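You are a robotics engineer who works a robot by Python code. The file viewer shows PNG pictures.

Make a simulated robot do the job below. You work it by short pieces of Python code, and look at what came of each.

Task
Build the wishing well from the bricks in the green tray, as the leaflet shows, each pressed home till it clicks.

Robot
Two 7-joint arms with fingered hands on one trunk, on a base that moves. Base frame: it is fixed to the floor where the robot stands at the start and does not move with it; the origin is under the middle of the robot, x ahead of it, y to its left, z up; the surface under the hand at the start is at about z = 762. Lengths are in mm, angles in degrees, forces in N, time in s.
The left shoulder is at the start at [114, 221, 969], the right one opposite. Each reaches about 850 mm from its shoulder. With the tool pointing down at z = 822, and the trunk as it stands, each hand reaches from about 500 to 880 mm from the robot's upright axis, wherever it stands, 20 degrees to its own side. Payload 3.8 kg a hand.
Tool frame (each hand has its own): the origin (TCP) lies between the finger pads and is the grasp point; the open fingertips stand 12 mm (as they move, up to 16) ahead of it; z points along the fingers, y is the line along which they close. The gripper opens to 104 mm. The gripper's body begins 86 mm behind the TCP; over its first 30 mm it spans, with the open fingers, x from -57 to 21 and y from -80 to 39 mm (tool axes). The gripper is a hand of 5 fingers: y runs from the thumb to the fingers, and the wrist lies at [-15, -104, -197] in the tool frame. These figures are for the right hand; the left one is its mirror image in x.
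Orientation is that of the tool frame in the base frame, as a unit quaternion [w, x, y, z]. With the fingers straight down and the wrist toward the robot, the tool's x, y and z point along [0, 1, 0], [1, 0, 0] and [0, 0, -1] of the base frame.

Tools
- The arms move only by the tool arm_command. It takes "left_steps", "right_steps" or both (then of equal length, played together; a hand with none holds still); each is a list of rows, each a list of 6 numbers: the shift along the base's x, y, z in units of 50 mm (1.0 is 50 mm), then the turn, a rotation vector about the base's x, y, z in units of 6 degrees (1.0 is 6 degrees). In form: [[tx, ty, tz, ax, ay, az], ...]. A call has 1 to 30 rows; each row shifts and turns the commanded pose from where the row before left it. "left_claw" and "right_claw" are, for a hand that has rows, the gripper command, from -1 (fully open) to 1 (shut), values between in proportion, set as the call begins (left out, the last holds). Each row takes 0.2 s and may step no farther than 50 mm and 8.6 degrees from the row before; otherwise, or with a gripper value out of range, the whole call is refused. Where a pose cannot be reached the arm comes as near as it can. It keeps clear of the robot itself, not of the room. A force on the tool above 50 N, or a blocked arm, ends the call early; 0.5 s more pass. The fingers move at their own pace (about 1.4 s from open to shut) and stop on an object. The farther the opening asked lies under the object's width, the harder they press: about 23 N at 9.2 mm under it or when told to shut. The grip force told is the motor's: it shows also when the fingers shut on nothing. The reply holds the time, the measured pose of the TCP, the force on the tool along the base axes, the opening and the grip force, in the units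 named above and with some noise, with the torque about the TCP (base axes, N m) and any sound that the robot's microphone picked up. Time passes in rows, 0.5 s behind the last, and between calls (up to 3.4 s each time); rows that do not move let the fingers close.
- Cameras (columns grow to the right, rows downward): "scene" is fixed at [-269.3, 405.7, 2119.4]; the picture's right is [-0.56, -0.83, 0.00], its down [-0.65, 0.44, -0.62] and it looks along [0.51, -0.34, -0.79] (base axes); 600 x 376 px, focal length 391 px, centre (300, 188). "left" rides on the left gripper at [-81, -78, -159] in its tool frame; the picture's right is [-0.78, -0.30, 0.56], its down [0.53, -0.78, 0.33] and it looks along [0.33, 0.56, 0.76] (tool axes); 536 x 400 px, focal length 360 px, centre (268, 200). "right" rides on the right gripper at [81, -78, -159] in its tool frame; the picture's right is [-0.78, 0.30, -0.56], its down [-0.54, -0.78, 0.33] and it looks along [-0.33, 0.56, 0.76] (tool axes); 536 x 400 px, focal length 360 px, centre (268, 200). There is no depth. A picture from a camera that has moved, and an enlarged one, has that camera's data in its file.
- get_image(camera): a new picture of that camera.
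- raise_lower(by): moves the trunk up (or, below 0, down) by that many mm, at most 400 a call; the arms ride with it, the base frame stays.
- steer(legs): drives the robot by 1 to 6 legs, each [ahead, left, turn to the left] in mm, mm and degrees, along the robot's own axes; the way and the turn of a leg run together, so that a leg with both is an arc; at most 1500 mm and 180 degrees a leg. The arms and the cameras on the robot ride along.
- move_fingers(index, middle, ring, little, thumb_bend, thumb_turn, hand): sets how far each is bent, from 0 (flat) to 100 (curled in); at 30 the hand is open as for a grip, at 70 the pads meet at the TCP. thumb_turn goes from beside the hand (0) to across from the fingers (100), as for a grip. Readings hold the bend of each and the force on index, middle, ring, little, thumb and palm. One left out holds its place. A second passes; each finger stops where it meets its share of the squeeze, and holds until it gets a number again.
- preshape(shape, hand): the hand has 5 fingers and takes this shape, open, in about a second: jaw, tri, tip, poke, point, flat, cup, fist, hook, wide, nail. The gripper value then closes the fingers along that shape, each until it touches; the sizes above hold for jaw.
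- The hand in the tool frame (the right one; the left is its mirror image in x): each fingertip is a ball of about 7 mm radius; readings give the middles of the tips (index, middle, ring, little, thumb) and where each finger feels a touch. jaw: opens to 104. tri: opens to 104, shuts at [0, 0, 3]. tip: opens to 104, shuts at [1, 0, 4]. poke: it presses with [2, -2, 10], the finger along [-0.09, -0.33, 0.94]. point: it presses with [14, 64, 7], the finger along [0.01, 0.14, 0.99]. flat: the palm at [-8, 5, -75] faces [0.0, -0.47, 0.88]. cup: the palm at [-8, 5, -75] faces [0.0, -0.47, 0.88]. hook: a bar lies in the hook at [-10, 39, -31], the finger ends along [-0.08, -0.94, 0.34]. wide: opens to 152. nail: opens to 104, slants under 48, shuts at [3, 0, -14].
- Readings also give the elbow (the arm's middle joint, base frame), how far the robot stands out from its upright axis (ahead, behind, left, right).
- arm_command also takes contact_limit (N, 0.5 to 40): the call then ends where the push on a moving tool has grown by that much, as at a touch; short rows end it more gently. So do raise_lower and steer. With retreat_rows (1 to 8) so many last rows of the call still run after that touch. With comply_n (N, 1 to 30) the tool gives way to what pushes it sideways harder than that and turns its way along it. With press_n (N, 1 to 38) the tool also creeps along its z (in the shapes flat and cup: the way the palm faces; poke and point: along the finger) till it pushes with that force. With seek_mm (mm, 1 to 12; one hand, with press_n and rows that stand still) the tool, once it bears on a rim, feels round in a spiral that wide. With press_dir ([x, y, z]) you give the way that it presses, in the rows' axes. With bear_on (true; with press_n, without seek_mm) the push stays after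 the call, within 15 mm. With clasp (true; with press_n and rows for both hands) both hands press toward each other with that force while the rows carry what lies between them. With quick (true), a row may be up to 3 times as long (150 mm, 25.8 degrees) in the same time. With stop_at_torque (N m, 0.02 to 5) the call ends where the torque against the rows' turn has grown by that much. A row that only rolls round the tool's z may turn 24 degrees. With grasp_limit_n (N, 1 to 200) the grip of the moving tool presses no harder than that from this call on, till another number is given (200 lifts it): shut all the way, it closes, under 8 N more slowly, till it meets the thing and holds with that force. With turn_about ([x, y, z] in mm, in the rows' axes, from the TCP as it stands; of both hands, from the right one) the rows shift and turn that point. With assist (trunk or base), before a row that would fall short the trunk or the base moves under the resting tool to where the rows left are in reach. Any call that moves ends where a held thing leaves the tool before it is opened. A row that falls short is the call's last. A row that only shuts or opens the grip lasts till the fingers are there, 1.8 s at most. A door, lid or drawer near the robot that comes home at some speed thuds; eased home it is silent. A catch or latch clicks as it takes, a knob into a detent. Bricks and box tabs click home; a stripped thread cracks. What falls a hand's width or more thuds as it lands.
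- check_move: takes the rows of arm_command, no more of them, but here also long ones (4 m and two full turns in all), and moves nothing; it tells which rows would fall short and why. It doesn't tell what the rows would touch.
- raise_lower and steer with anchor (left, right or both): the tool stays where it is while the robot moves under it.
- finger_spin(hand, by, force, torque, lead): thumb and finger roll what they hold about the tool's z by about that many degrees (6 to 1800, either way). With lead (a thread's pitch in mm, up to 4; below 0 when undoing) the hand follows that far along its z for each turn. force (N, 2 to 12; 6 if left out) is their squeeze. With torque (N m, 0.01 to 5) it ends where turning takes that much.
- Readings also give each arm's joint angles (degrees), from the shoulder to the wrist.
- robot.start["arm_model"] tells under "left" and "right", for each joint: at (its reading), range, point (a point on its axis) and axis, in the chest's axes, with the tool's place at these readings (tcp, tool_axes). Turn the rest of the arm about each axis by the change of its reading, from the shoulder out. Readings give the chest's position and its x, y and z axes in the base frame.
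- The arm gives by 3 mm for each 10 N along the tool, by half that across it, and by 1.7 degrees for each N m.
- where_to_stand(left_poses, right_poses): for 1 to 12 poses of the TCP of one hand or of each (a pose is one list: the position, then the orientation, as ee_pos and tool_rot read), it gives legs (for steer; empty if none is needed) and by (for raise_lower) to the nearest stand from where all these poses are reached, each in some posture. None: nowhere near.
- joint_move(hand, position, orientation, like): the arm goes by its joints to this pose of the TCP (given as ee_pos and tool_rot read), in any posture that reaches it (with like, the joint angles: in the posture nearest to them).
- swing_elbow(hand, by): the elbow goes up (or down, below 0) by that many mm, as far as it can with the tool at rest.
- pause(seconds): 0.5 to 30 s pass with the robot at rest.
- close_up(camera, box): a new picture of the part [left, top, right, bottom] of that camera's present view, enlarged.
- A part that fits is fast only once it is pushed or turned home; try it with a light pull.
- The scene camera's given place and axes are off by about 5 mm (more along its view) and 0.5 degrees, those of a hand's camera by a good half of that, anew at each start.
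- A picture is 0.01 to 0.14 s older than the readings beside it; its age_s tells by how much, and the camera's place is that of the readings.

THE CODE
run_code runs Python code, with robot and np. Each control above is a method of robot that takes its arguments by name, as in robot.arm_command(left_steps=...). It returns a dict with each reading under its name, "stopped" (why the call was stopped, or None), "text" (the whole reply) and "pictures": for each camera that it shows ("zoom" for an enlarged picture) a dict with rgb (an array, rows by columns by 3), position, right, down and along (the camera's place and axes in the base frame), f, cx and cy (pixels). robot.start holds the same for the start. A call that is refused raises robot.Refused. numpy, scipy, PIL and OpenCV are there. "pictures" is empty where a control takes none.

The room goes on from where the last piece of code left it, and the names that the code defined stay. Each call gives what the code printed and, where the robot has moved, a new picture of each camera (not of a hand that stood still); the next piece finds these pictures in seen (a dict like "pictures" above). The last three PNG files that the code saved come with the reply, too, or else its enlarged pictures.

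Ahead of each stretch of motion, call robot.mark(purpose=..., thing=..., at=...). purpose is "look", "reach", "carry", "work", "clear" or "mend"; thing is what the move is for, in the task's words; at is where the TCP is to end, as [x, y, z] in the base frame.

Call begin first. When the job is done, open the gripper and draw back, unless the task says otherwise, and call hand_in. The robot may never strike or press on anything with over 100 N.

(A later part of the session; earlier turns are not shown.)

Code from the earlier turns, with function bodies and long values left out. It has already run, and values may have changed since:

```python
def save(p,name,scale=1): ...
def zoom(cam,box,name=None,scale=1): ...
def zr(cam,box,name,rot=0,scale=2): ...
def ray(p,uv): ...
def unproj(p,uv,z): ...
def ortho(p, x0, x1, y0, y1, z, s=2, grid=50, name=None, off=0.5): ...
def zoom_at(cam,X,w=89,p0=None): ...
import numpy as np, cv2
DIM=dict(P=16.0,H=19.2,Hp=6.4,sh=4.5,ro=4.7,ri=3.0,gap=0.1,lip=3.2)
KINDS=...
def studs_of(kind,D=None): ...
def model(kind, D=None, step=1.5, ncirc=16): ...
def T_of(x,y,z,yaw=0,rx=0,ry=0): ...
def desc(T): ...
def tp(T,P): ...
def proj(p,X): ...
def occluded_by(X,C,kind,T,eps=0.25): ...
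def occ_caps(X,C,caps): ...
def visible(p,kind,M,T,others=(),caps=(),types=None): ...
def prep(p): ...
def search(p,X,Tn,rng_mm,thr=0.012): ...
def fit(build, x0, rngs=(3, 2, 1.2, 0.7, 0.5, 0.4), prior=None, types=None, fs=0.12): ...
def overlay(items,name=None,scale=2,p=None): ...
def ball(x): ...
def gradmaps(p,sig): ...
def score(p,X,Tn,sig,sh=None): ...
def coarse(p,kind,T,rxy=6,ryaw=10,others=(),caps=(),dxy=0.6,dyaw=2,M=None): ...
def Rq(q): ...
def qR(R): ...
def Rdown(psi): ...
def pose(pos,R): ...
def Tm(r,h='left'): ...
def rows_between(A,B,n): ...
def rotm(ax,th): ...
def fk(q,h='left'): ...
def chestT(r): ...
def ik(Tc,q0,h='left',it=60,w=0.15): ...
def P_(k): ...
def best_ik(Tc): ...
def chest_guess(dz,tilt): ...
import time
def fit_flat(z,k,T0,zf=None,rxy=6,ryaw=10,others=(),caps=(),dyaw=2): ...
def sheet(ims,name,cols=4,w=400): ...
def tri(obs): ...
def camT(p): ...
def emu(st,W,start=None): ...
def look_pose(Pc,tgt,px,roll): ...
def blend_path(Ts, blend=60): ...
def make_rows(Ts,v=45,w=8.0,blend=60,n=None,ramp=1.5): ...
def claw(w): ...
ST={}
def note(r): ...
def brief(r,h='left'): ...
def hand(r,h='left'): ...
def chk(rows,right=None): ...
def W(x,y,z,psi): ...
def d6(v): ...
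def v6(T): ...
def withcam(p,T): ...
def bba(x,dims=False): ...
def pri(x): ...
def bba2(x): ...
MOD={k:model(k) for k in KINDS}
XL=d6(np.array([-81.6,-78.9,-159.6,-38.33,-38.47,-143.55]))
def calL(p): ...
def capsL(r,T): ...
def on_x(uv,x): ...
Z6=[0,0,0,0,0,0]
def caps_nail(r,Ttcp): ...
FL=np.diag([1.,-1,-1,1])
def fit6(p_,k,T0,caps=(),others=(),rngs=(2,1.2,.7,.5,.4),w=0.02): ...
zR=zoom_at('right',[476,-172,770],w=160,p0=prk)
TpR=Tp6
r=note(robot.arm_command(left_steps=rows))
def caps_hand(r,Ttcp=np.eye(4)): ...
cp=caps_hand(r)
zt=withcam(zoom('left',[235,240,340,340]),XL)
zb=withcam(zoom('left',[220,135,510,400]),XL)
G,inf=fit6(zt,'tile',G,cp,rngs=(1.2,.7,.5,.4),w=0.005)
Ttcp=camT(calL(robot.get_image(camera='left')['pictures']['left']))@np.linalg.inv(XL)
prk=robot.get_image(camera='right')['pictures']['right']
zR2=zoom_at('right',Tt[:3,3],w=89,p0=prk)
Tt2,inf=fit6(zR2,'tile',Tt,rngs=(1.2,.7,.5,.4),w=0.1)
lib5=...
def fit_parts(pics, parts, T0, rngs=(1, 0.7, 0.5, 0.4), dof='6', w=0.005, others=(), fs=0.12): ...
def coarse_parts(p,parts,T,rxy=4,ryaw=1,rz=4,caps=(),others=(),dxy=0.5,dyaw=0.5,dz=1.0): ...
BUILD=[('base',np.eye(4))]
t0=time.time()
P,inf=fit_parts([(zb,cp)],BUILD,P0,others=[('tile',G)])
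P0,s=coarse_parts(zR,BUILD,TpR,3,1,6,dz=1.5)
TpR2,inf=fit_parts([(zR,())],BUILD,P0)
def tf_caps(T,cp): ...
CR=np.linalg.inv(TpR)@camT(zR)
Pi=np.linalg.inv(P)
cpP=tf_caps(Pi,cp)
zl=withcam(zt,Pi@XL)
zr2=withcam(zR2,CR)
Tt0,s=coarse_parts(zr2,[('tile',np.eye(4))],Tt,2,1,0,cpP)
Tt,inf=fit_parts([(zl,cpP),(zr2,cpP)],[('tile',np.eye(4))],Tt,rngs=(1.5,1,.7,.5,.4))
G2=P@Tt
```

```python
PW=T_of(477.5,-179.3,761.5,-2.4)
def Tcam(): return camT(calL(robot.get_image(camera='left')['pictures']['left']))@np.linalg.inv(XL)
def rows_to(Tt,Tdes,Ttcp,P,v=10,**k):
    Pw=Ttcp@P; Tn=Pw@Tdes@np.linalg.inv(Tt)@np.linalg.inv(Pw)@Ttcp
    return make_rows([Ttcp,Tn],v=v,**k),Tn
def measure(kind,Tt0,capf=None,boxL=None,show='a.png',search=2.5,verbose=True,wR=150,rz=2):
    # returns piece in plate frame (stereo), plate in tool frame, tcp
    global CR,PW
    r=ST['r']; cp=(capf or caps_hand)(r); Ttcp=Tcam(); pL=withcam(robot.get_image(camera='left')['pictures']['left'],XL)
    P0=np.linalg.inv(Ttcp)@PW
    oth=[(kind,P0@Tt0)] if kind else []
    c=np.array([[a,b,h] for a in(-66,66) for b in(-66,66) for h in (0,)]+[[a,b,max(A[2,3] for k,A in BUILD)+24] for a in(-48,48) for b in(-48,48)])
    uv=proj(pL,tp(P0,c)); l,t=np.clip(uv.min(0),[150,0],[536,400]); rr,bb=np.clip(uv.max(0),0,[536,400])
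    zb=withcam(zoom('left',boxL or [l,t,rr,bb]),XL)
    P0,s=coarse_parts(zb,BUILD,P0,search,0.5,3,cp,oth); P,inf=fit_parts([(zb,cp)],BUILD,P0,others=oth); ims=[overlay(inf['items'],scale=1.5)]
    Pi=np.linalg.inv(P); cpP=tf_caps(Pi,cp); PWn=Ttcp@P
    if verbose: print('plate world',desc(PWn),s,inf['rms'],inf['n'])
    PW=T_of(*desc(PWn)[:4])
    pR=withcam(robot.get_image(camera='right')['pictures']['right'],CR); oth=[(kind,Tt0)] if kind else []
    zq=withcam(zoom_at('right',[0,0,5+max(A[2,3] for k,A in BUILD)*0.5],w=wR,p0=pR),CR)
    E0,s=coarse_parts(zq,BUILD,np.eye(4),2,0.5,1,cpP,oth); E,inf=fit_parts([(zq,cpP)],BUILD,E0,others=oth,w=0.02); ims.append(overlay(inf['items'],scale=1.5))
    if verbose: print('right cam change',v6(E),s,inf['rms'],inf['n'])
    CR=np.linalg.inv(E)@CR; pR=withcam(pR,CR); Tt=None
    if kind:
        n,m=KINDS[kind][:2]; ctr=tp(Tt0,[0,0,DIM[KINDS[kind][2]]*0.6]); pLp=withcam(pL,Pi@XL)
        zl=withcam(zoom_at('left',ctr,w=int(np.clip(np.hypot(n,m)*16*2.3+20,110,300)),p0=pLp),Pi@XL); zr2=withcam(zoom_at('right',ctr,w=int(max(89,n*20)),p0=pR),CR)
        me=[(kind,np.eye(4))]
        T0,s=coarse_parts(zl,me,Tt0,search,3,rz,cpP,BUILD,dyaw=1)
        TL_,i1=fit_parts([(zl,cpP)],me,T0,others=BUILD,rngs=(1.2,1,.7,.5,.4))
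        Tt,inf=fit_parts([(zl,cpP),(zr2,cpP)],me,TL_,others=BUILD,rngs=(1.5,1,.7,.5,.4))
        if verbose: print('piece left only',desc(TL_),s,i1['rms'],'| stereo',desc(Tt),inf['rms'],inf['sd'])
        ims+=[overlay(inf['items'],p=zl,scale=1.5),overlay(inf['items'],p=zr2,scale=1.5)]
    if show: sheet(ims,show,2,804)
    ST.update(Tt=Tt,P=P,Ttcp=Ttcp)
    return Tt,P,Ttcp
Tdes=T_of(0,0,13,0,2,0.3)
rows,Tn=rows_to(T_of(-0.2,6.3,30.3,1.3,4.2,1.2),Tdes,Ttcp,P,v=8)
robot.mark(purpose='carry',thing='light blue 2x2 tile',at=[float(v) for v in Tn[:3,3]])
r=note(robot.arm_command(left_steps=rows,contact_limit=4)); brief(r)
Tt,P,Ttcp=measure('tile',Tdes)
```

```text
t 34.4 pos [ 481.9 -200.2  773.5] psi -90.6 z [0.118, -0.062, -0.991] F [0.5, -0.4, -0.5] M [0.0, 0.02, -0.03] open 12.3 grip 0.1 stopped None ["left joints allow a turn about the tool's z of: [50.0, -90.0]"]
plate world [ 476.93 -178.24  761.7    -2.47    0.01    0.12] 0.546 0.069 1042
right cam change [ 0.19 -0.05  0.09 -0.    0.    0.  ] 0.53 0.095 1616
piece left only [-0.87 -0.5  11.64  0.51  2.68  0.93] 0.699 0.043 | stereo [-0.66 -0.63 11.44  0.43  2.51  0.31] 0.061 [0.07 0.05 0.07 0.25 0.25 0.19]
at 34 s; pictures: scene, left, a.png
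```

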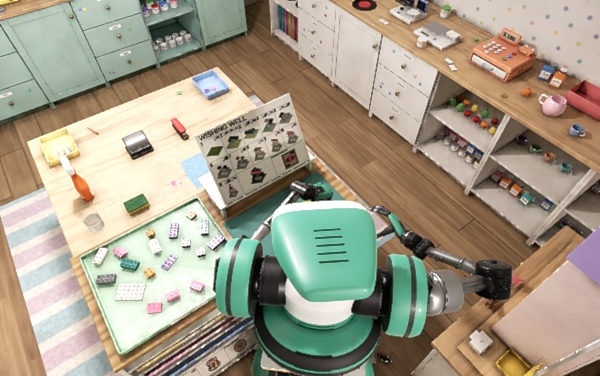

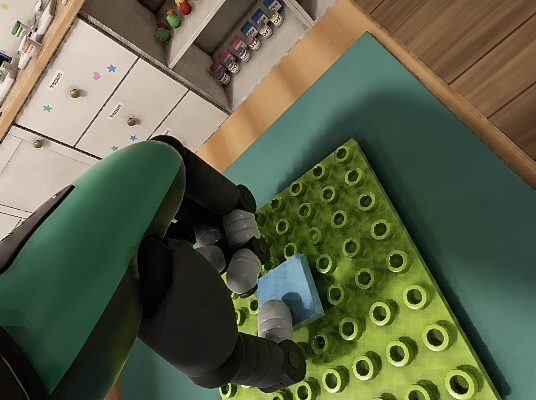

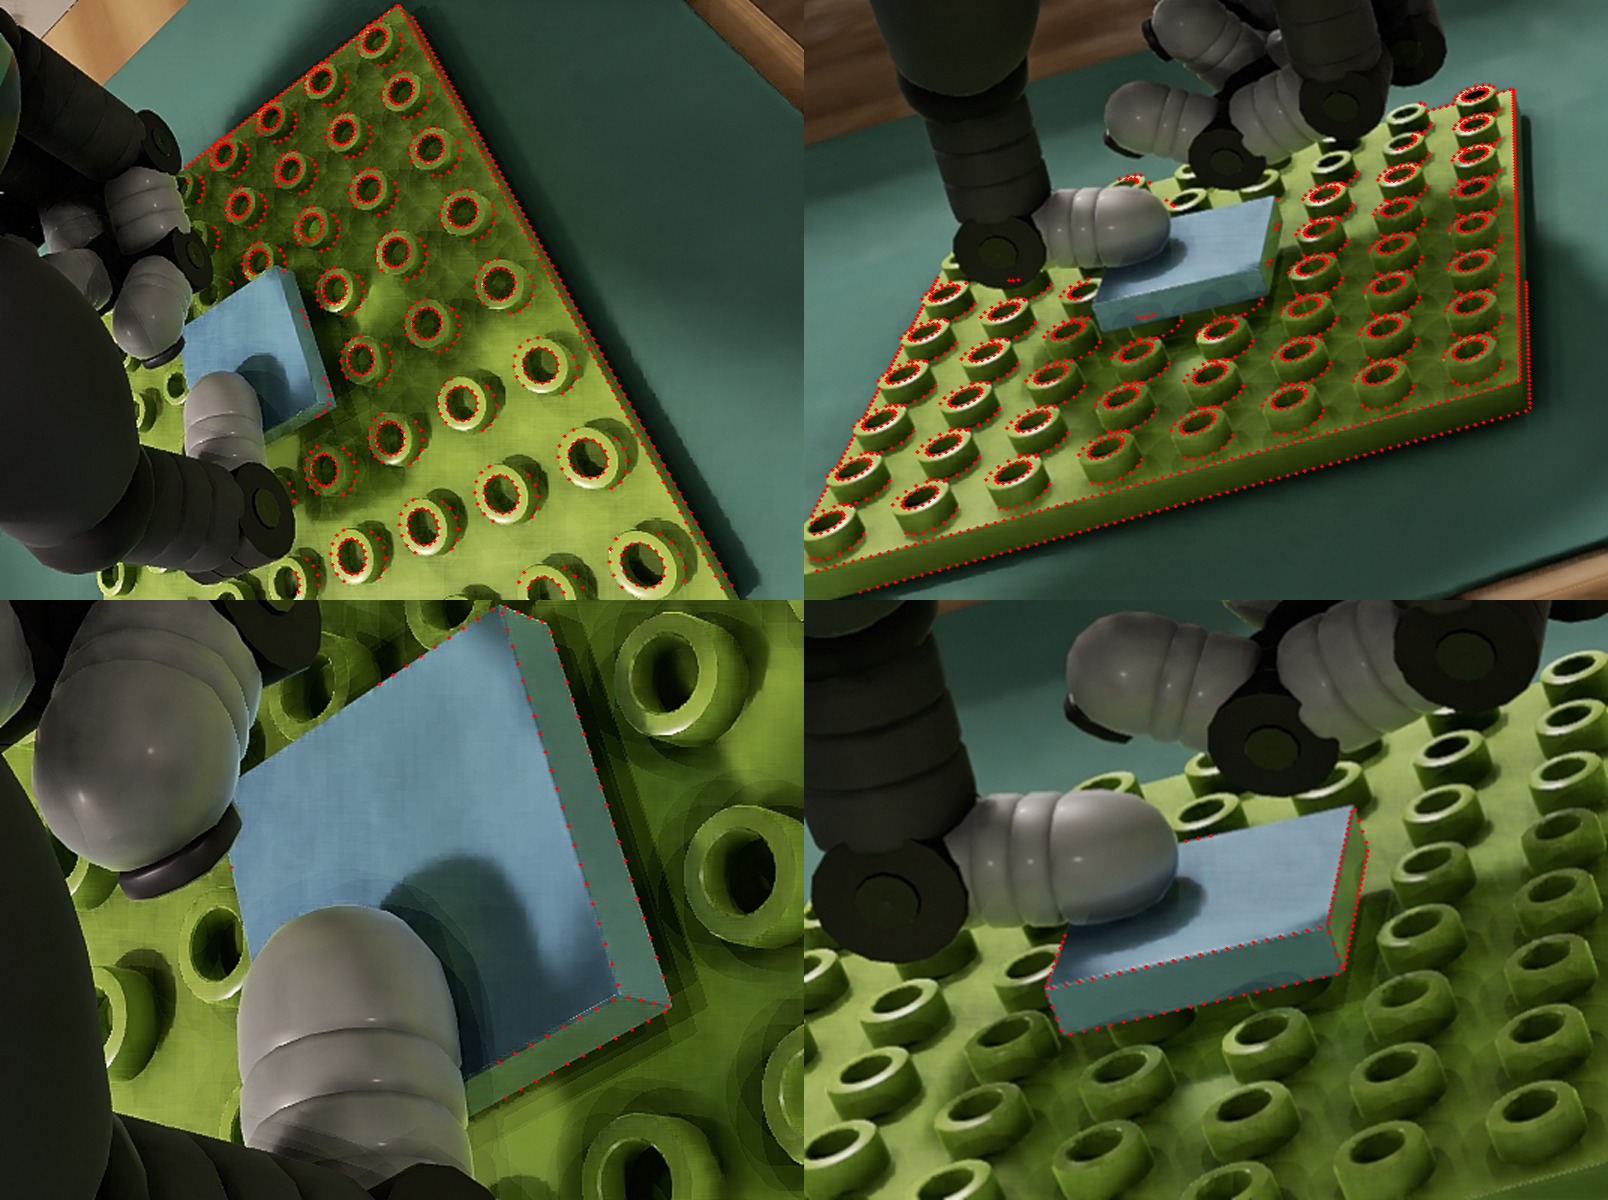

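```python
def pmove(d,rz=0):
    v=PW[:3,:3]@np.array(d,float)/50; return [float(v[0]),float(v[1]),float(v[2]),0,0,rz/6]
robot.mark(purpose='work',thing='light blue 2x2 tile, press onto the plate',at=[482.5,-199.6,768.])
r=note(robot.arm_command(left_steps=[pmove([0.7,0.55,0],-0.4),Z6]+[pmove([0,0,-1])]*6,contact_limit=5)); brief(r); hand(r)
Tt,P,Ttcp=measure('tile',T_of(0,0,8.5,0,1,0))
```

```text
t 36.9 pos [ 482.4 -199.1  770.6] psi -91.1 z [0.115, -0.065, -0.991] F [0.2, 0.7, 0.6] M [0.03, 0.02, 0.02] open 12.3 grip 4.4 stopped stopped in row 8 (left hand): the force on the tool changed by as much as was asked; the commanded pose now lies on the row's line, as far along as the tool got ["left joints allow a turn about the tool's z of: [50.0, -90.0]", "stopped in row 8 (left hand): the force on the tool changed by as much as was asked; the commanded pose now lies on the row's line, as far along as the tool got"]
 tips [[-3.7, -15.9, -37.4], [9.4, -4.0, -47.3], [25.2, -6.4, -55.2], [37.1, -8.3, -61.9], [-0.8, -29.9, -14.7]] bend [90.0, 93.0, 95.0, 96.0, 40.0, 100.0] ff [0.0, 0.0, 0.1, 0.1, 8.1, 0.1] q [40.0, 11.6, -38.6, 69.6, 39.1, -52.4, -25.6] [('left_touch', [None, None, None, None, [0.2, -31.1, -8.9]])]
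plate world [ 477.16 -179.44  761.46   -2.35    0.03    0.1 ] 0.541 0.067 1039
right cam change [-0.05 -0.17  0.   -0.01 -0.01 -0.03] 0.522 0.095 1582
piece left only [-0.15 -0.02  9.29 -0.21 -2.57  2.22] 0.642 0.038 | stereo [ 0.02 -0.03  9.26 -0.09 -2.41  1.33] 0.063 [0.07 0.06 0.07 0.25 0.28 0.22]
at 37 s; pictures: scene, left, a.png
```

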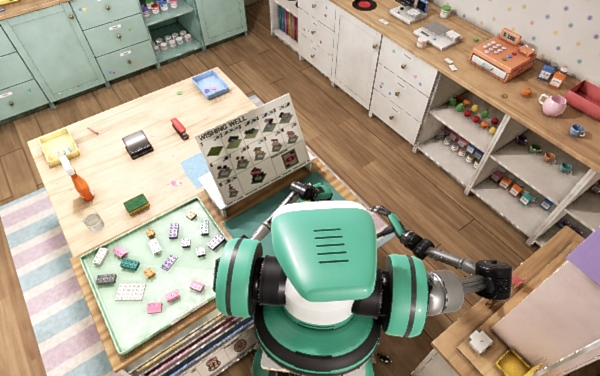

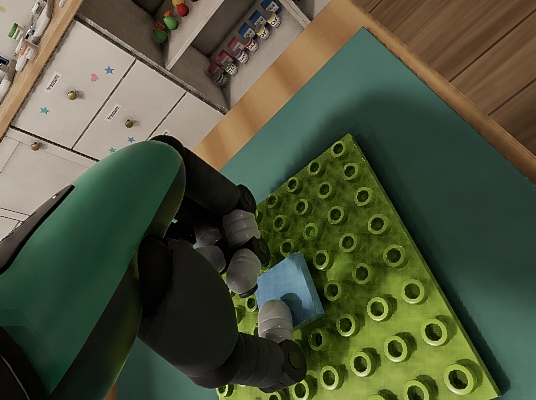

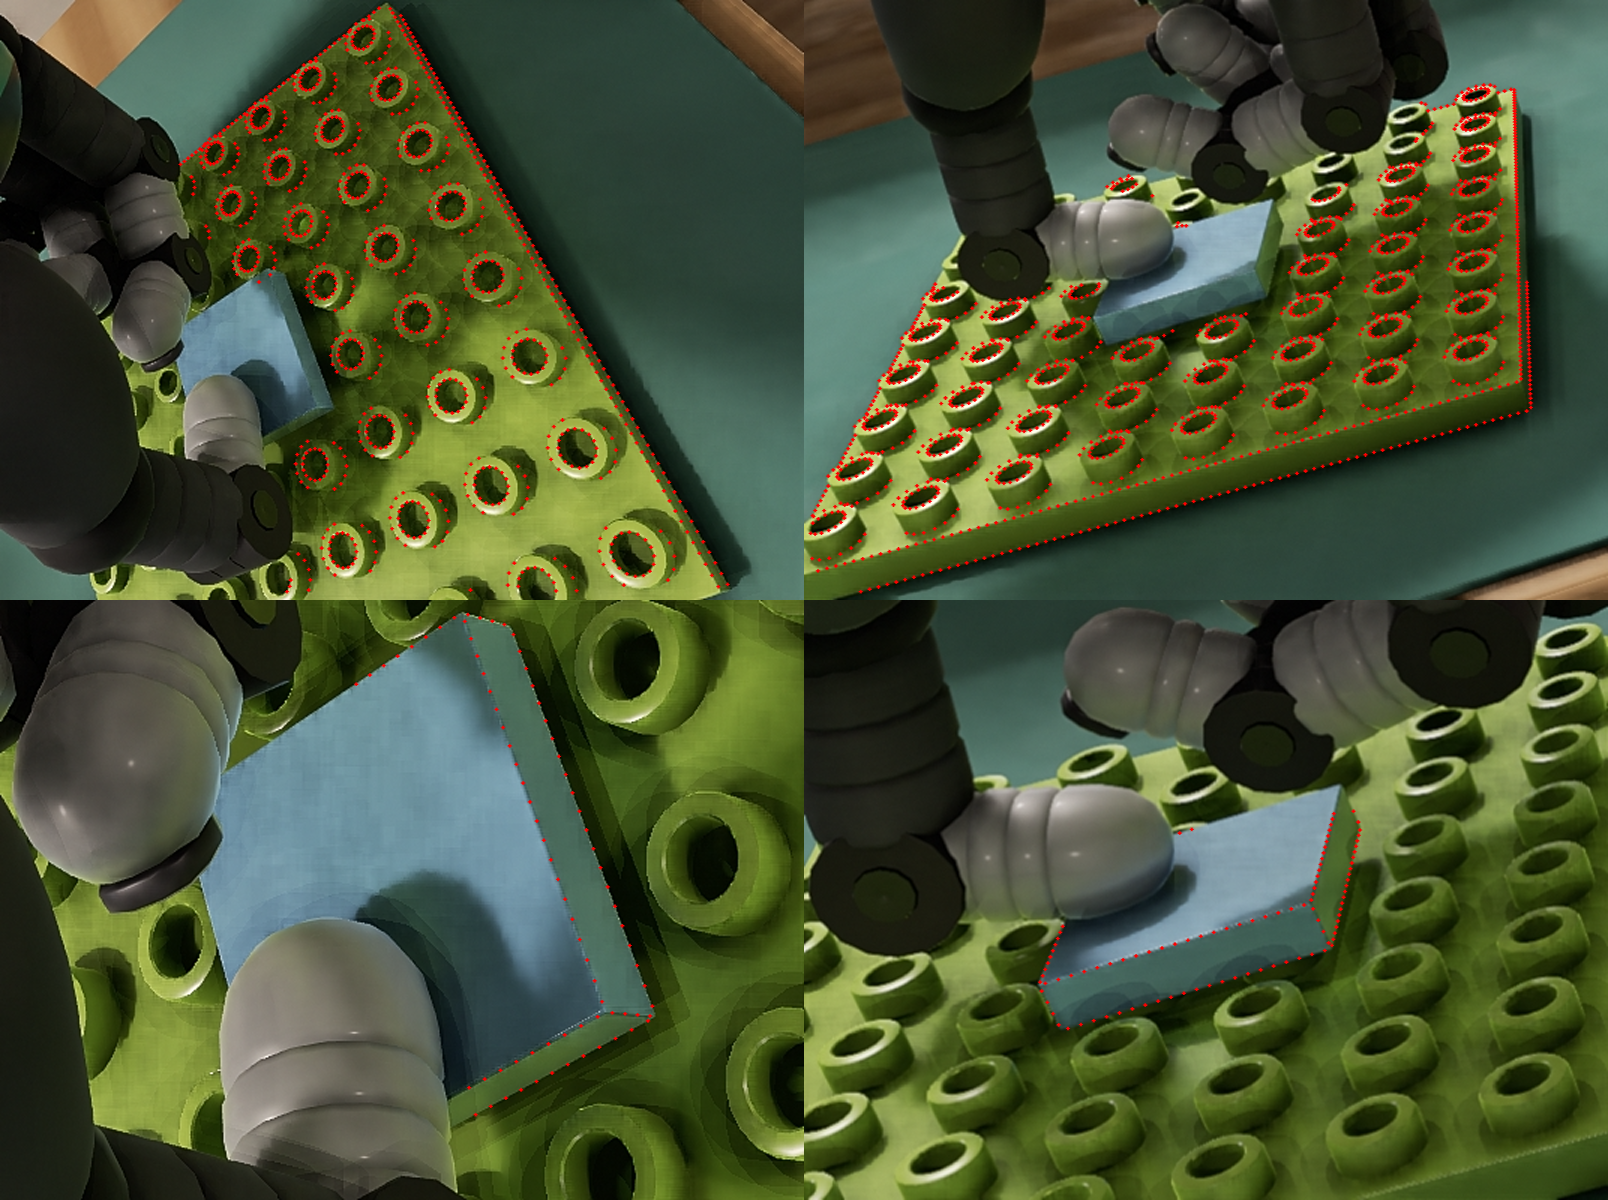

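```python
r=note(robot.move_fingers(index=83,hand='left')); brief(r); hand(r)
Tt,P,Ttcp=measure('tile',Tt)
```

```text
t 38.1 pos [ 482.3 -199.1  770.7] psi -91.1 z [0.115, -0.065, -0.991] F [0.14, 0.54, 0.88] M [0.02, 0.04, 0.0] open 8.9 grip 4.0 stopped None []
 tips [[-3.3, -16.2, -33.7], [9.4, -4.0, -47.3], [25.2, -6.4, -55.2], [37.1, -8.3, -61.9], [-0.8, -29.9, -14.7]] bend [88.0, 93.0, 95.0, 96.0, 40.0, 100.0] ff [0.0, 0.1, 0.0, 0.0, 7.8, 0.1] q [40.0, 11.6, -38.6, 69.7, 39.1, -52.4, -25.7] [('left_touch', [None, None, None, None, [-0.2, -30.6, -8.9]])]
plate world [ 477.15 -179.5   761.46   -2.36    0.03    0.11] 0.549 0.067 1029
right cam change [ 0.06  0.16 -0.04  0.01  0.    0.02] 0.506 0.096 1541
piece left only [-0.11 -0.01  9.26 -0.15 -2.41  2.13] 0.671 0.043 | stereo [ 0.03 -0.02  9.24 -0.06 -2.22  1.3 ] 0.067 [0.07 0.07 0.08 0.28 0.34 0.25]
at 38 s; pictures: scene, left, a.png
```

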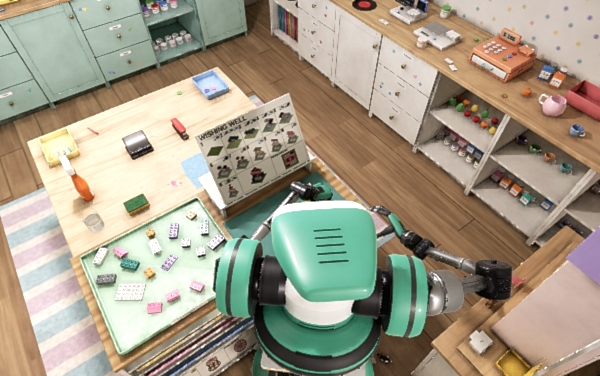

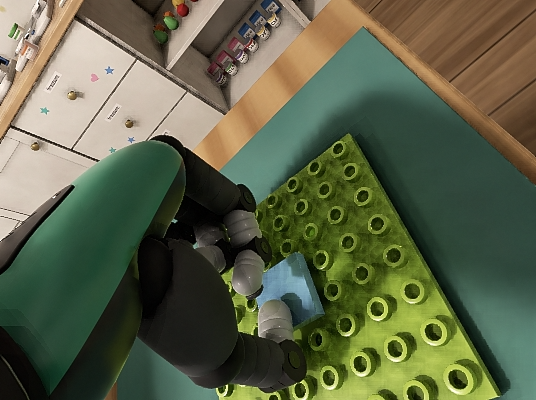

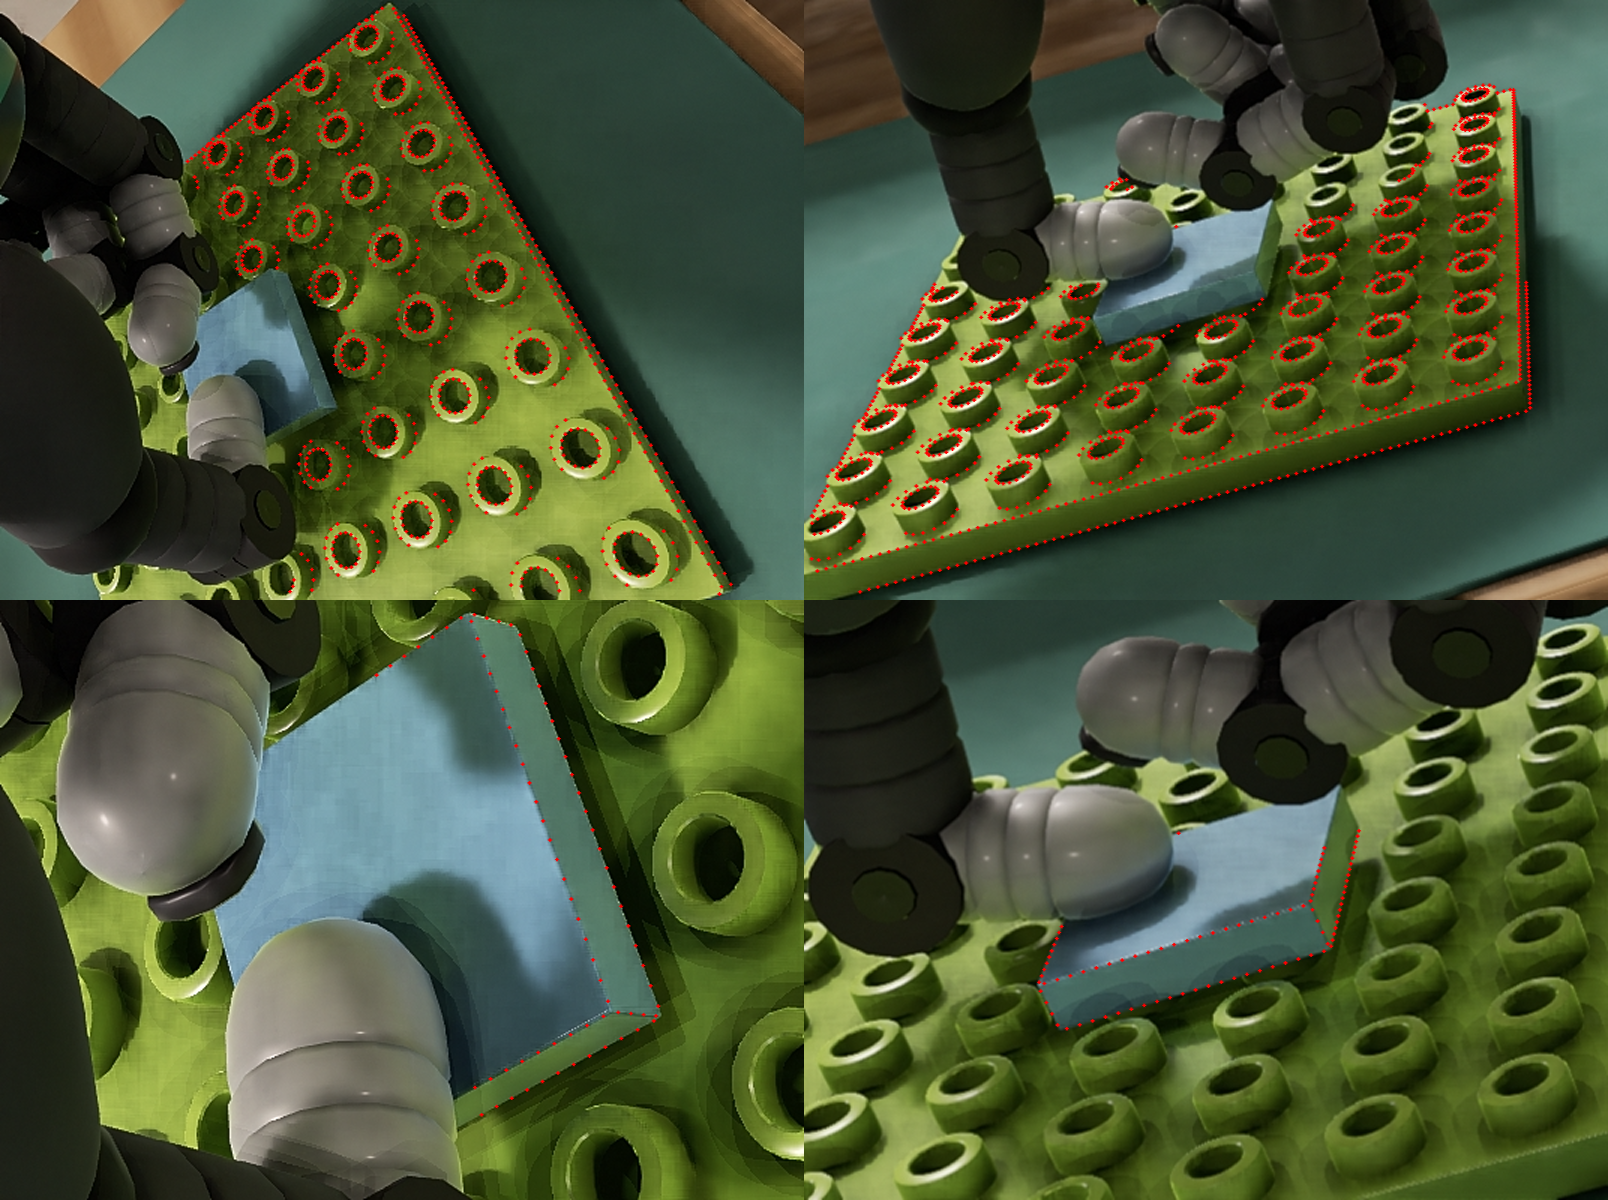

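```python
r=note(robot.arm_command(left_steps=[Z6]*5,grasp_limit_n=12)); brief(r); hand(r)
Tt,P,Ttcp=measure('tile',Tt)
```

```text
t 39.6 pos [ 482.3 -199.1  770.6] psi -91.1 z [0.115, -0.065, -0.991] F [-0.05, 0.65, 0.97] M [0.01, -0.02, 0.01] open 2.2 grip 3.9 stopped None ["left joints allow a turn about the tool's z of: [50.0, -90.0]"]
 tips [[-4.1, -16.2, -25.5], [9.4, -4.0, -47.3], [25.2, -6.4, -55.2], [37.1, -8.3, -61.9], [-0.8, -29.9, -14.7]] bend [84.0, 93.0, 95.0, 96.0, 40.0, 100.0] ff [0.0, 0.0, 0.0, 0.1, 7.7, 0.0] q [40.0, 11.6, -38.6, 69.7, 39.1, -52.4, -25.7] [('left_touch', [None, None, None, None, [0.4, -30.7, -9.2]])]
plate world [ 477.16 -179.47  761.49   -2.35    0.04    0.09] 0.534 0.069 1020
right cam change [-0.02 -0.04  0.01 -0.01  0.01 -0.01] 0.557 0.095 1467
piece left only [-0.06 -0.07  9.1  -0.1  -2.33  2.19] 0.692 0.041 | stereo [ 0.01 -0.03  9.1   0.04 -1.98  1.77] 0.062 [0.08 0.08 0.14 0.29 0.56 0.28]
at 40 s; pictures: scene, left, a.png
```

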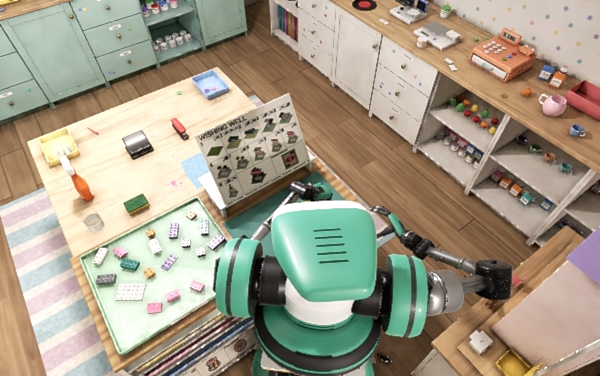

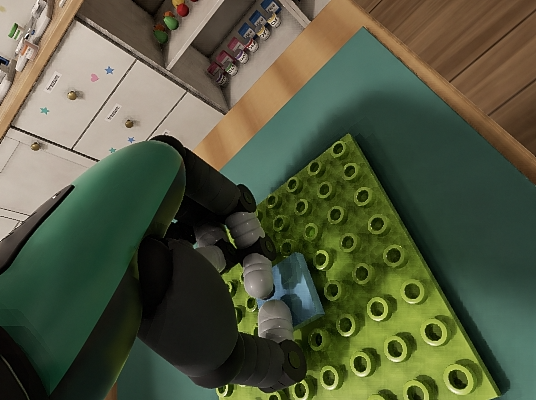

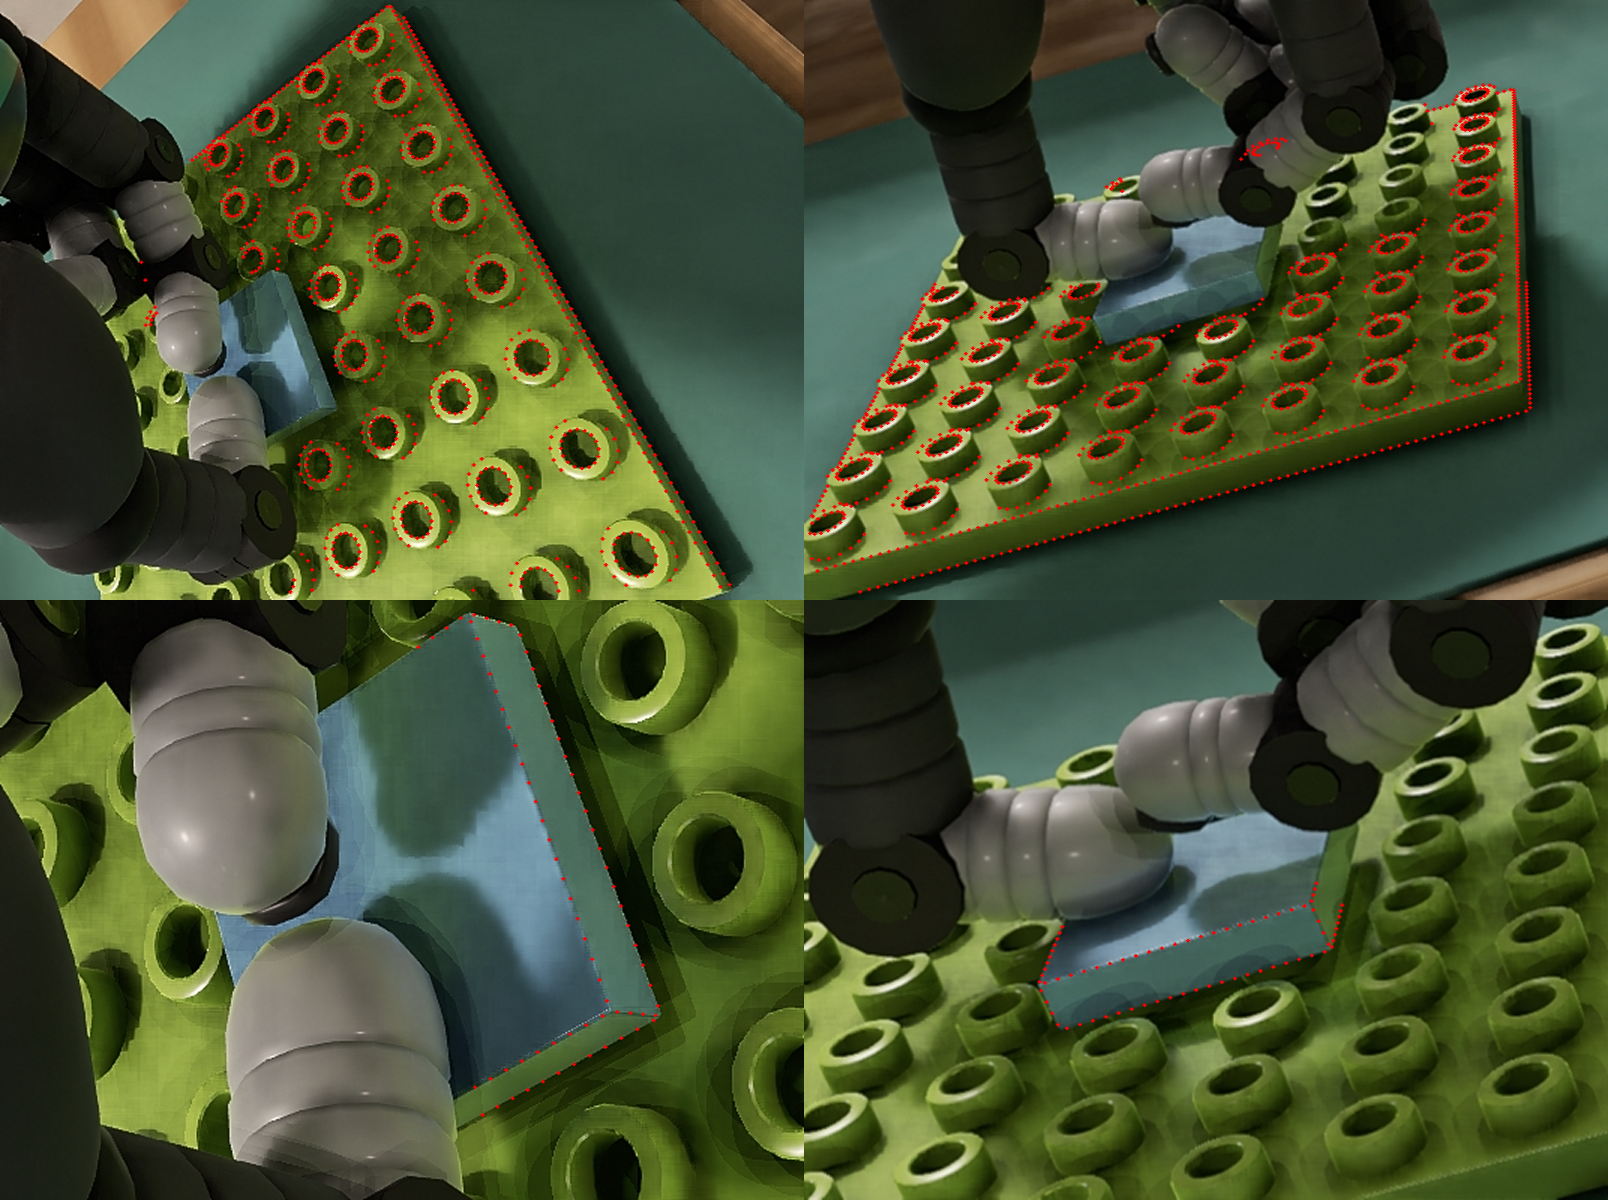

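```python
r=note(robot.move_fingers(index=78,hand='left')); brief(r); hand(r)
r=note(robot.pause(seconds=1.0)); brief(r); hand(r)
Tt,P,Ttcp=measure('tile',Tt)
```

```text
t 40.9 pos [ 482.3 -199.3  770.8] psi -91.1 z [0.115, -0.065, -0.991] F [-0.3, 0.67, 0.74] M [-0.03, 0.01, 0.02] open 1.7 grip 4.5 stopped None []
 tips [[-5.7, -14.2, -16.8], [9.4, -4.0, -47.3], [25.2, -6.4, -55.2], [37.1, -8.3, -61.9], [-0.8, -29.9, -14.7]] bend [81.0, 93.0, 95.0, 96.0, 40.0, 100.0] ff [1.8, 0.0, 0.0, 0.0, 6.9, 0.0] q [40.0, 11.6, -38.6, 69.7, 39.1, -52.4, -25.7] [('left_touch', [[-8.6, -10.9, -10.5], None, None, None, [-1.5, -30.9, -9.3]])]
t 41.9 pos [ 482.7 -198.1  771.6] psi -91.1 z [0.117, -0.067, -0.991] F [0.11, -0.09, 2.27] M [0.03, 0.06, -0.01] open 2.8 grip 6.3 stopped None []
 tips [[-5.9, -13.3, -16.3], [9.4, -4.0, -47.3], [25.2, -6.4, -55.2], [37.1, -8.3, -61.9], [-0.9, -29.9, -14.5]] bend [81.0, 93.0, 95.0, 96.0, 40.0, 100.0] ff [4.8, 0.0, 0.0, 0.0, 8.6, 0.0] q [40.1, 11.6, -38.6, 69.7, 39.1, -52.4, -25.6] [('left_touch', [[-9.8, -17.9, -9.5], None, None, None, [-5.1, -29.1, -7.8]])]
plate world [ 477.52 -178.32  761.27   -2.39    0.08    0.06] 0.505 0.069 1021
right cam change [-0.06  0.09  0.08  0.    0.04  0.03] 0.512 0.095 1454
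piece left only [-0.2   0.17  9.61  0.03  0.58  0.29] 0.663 0.04 | stereo [0.08 0.01 9.1  0.12 0.78 0.22] 0.061 [0.07 0.08 0.13 0.29 0.49 0.27]
at 42 s; pictures: scene, a.png
```

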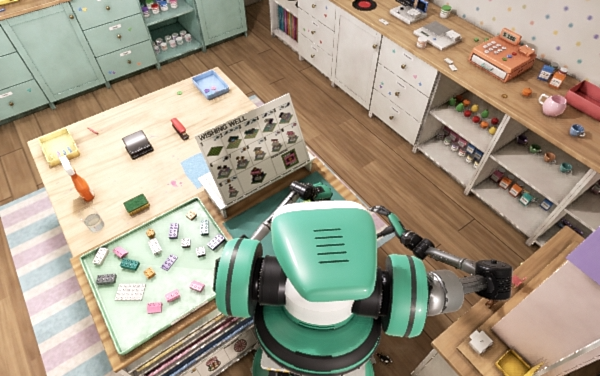

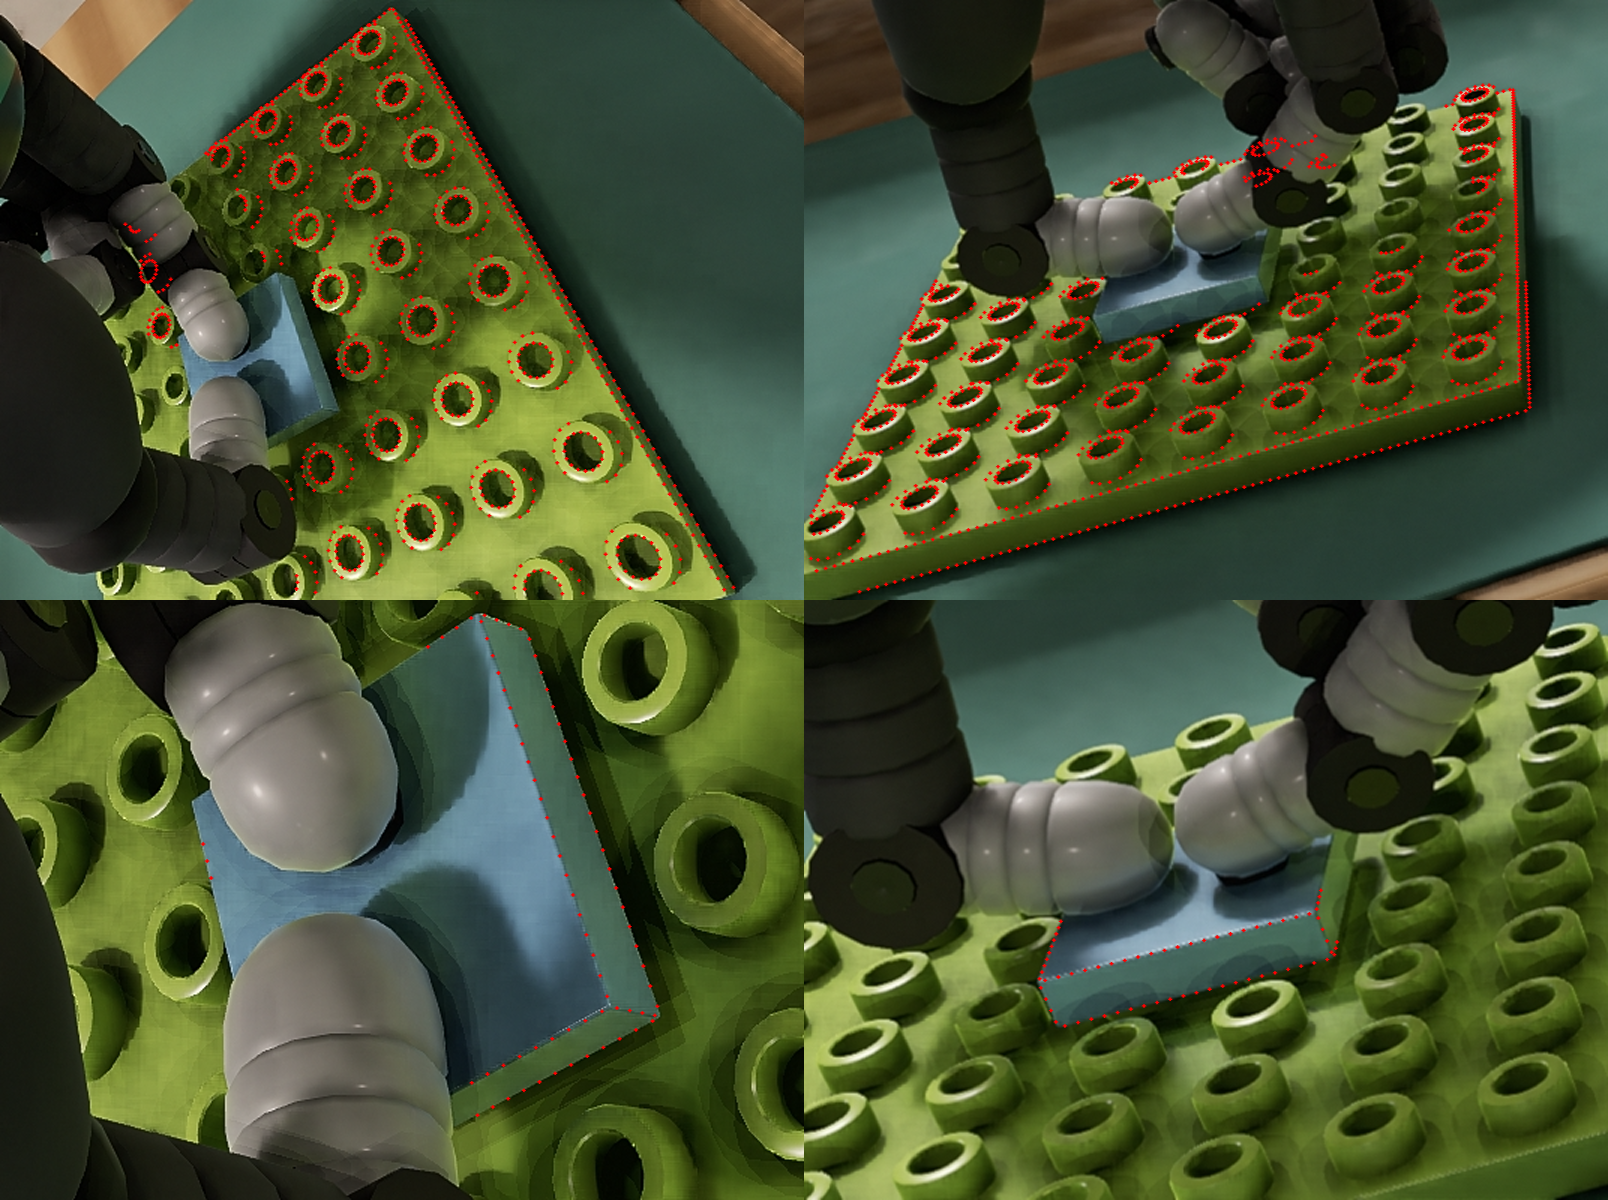

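```python
robot.mark(purpose='work',thing='light blue 2x2 tile, press till it clicks',at=[482.5,-198.5,767.])
r=note(robot.arm_command(left_steps=[Z6]*7,press_n=18,press_dir=[0,0,-1])); brief(r); hand(r)
Tt,P,Ttcp=measure('tile',T_of(0,0,7.5))
```

```text
t 43.4 pos [ 482.  -200.5  767.6] psi -90.9 z [0.117, -0.065, -0.991] F [-1.26, 1.58, 13.27] M [0.33, 0.14, 0.01] open 1.9 grip 13.2 stopped None ["left joints allow a turn about the tool's z of: [50.0, -90.0]", 'heard: click']
 tips [[-5.1, -14.2, -16.2], [9.4, -4.0, -47.3], [25.2, -6.4, -55.2], [37.1, -8.3, -61.9], [-1.3, -30.6, -14.9]] bend [81.0, 93.0, 95.0, 96.0, 40.0, 100.0] ff [10.6, 0.0, 0.0, 0.0, 14.7, 0.0] q [40.3, 11.1, -38.7, 68.2, 39.2, -51.7, -26.1] [('left_touch', [[-9.8, -12.4, -8.5], None, None, None, [-3.3, -30.2, -9.0]])]
plate world [ 477.38 -178.47  761.2    -2.36    0.09   -0.03] 0.531 0.069 997
right cam change [ 1.02 -1.2  -0.97  0.07  0.06 -0.05] 0.472 0.096 1427
piece left only [-0.2   0.16  6.63  0.02  0.16  0.4 ] 0.643 0.038 | stereo [0.02 0.08 6.32 0.1  0.51 0.13] 0.06 [0.07 0.08 0.14 0.31 0.53 0.29]
at 43 s; pictures: scene, left, a.png
```

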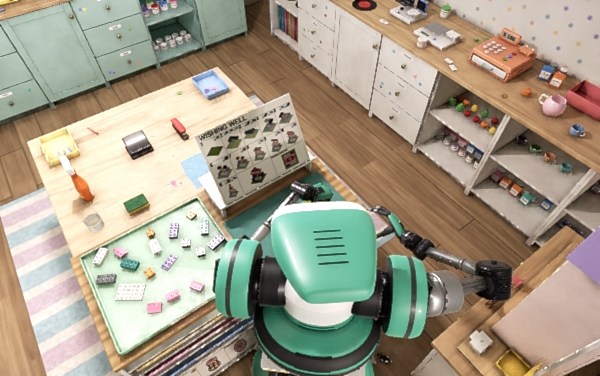

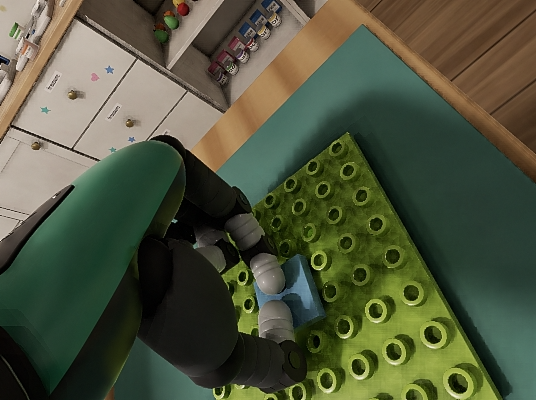

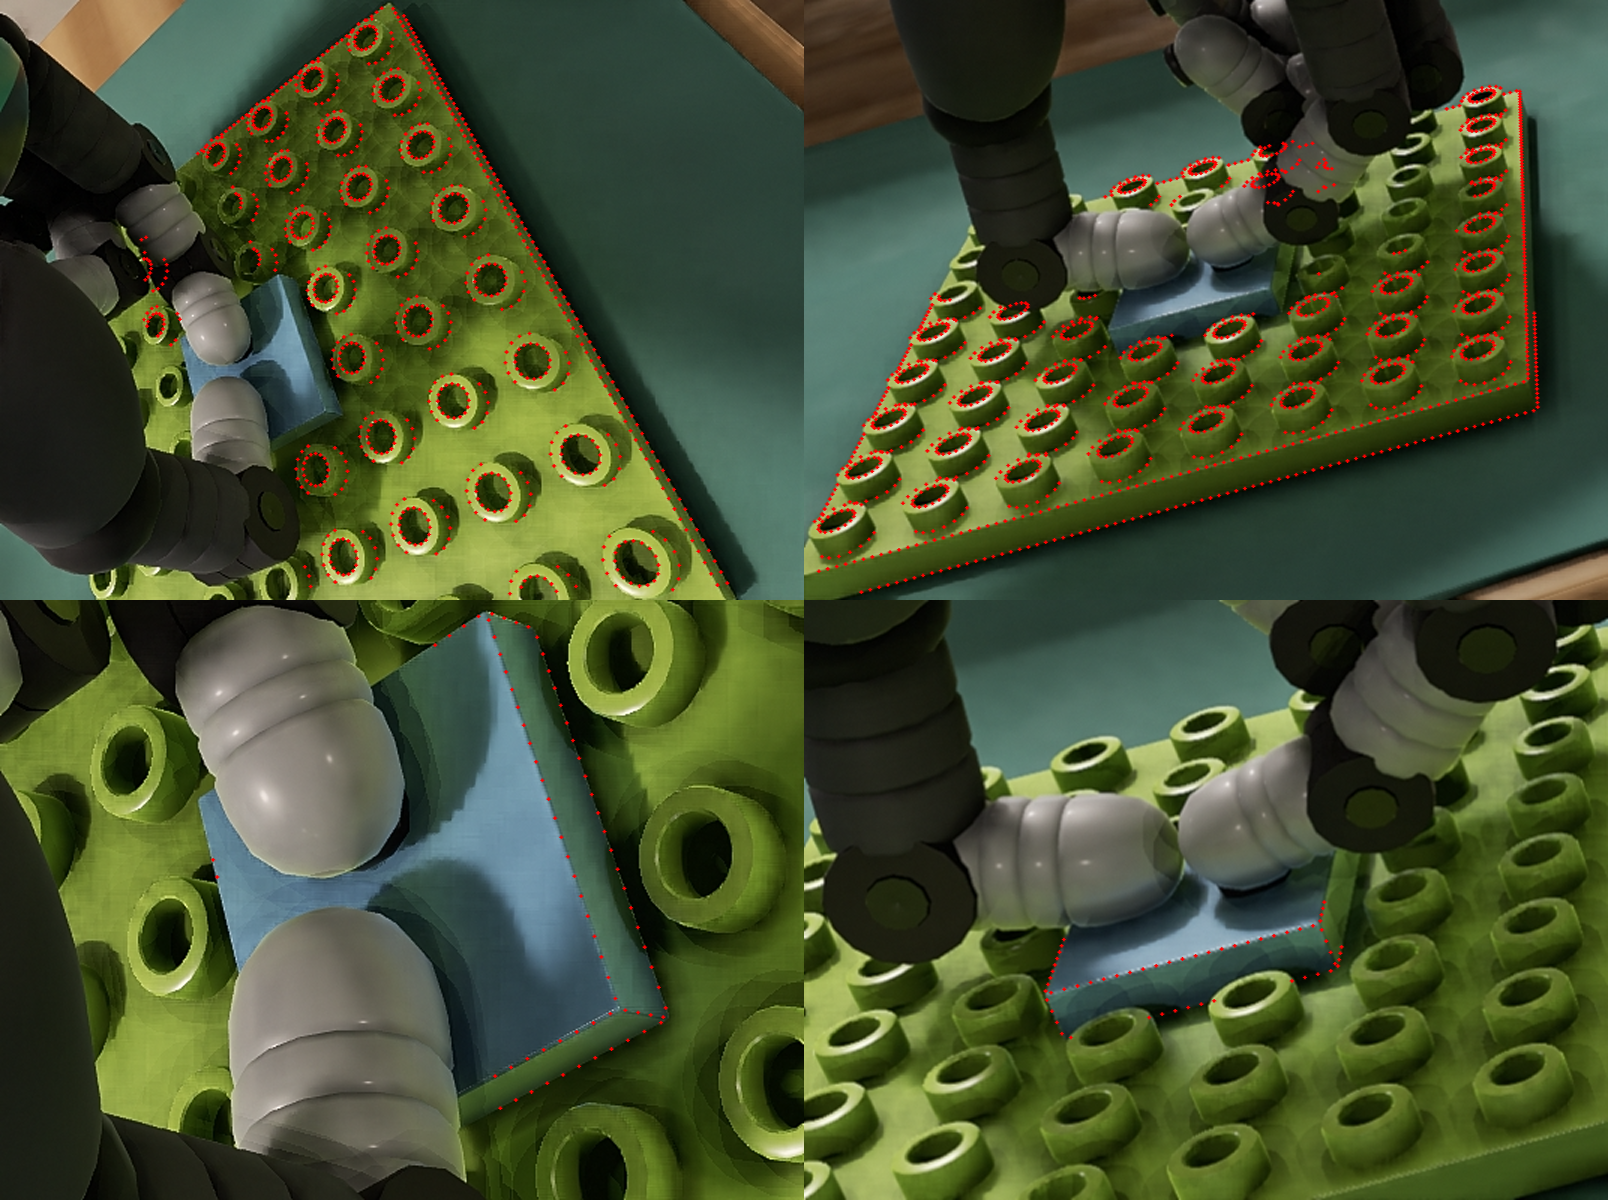

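```python
robot.mark(purpose='clear',thing='light blue 2x2 tile',at=[482.,-190.,774.])
r=note(robot.move_fingers(index=70,hand='left')); brief(r); hand(r)
r=note(robot.arm_command(left_steps=[pmove([0,0.8,0.45])]*7+[Z6]*2)); brief(r); hand(r)
Tt,P,Ttcp=measure('tile',T_of(0,0,6.3),search=4)
```

```text
t 44.3 pos [ 482.1 -200.4  767.6] psi -91.0 z [0.119, -0.063, -0.991] F [-1.11, 3.33, 17.39] M [0.35, 0.07, 0.03] open 2.1 grip 12.3 stopped None []
 tips [[-5.1, -14.2, -16.2], [9.4, -4.0, -47.3], [25.2, -6.4, -55.2], [37.1, -8.3, -61.9], [-1.3, -30.6, -14.9]] bend [81.0, 93.0, 95.0, 96.0, 40.0, 100.0] ff [9.7, 0.0, 0.1, 0.0, 15.4, 0.1] q [40.3, 11.1, -38.8, 68.2, 39.1, -51.7, -26.1] [('left_touch', [[-9.9, -13.4, -10.2], None, None, None, [-2.5, -30.0, -9.4]])]
t 46.2 pos [ 483.5 -198.6  768.6] psi -91.2 z [0.119, -0.071, -0.99] F [1.17, -6.84, 10.1] M [0.22, 0.08, 0.05] open 2.0 grip 15.1 stopped None ["left joints allow a turn about the tool's z of: [50.0, -90.0]"]
 tips [[-6.2, -11.7, -16.0], [9.4, -4.0, -47.3], [25.2, -6.4, -55.2], [37.1, -8.3, -61.9], [-0.7, -28.8, -14.8]] bend [81.0, 93.0, 95.0, 96.0, 41.0, 100.0] ff [13.6, 0.1, 0.1, 0.1, 17.2, 0.0] q [39.6, 11.7, -38.5, 69.6, 39.3, -51.7, -26.0] [('left_touch', [[-10.6, -14.3, -8.5], None, None, None, [-3.4, -26.3, -8.1]])]
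plate world [ 476.23 -178.8   760.74   -2.43    0.02    0.08] 0.502 0.069 1008
right cam change [-0.51  1.47  0.5  -0.09 -0.02  0.02] 0.5 0.096 1434
piece left only [-0.21  0.19  6.71  0.    0.01  0.26] 0.683 0.041 | stereo [ 0.06  0.11  6.36  0.2   0.54 -0.13] 0.063 [0.07 0.08 0.11 0.32 0.35 0.27]
at 46 s; pictures: scene, a.png
```

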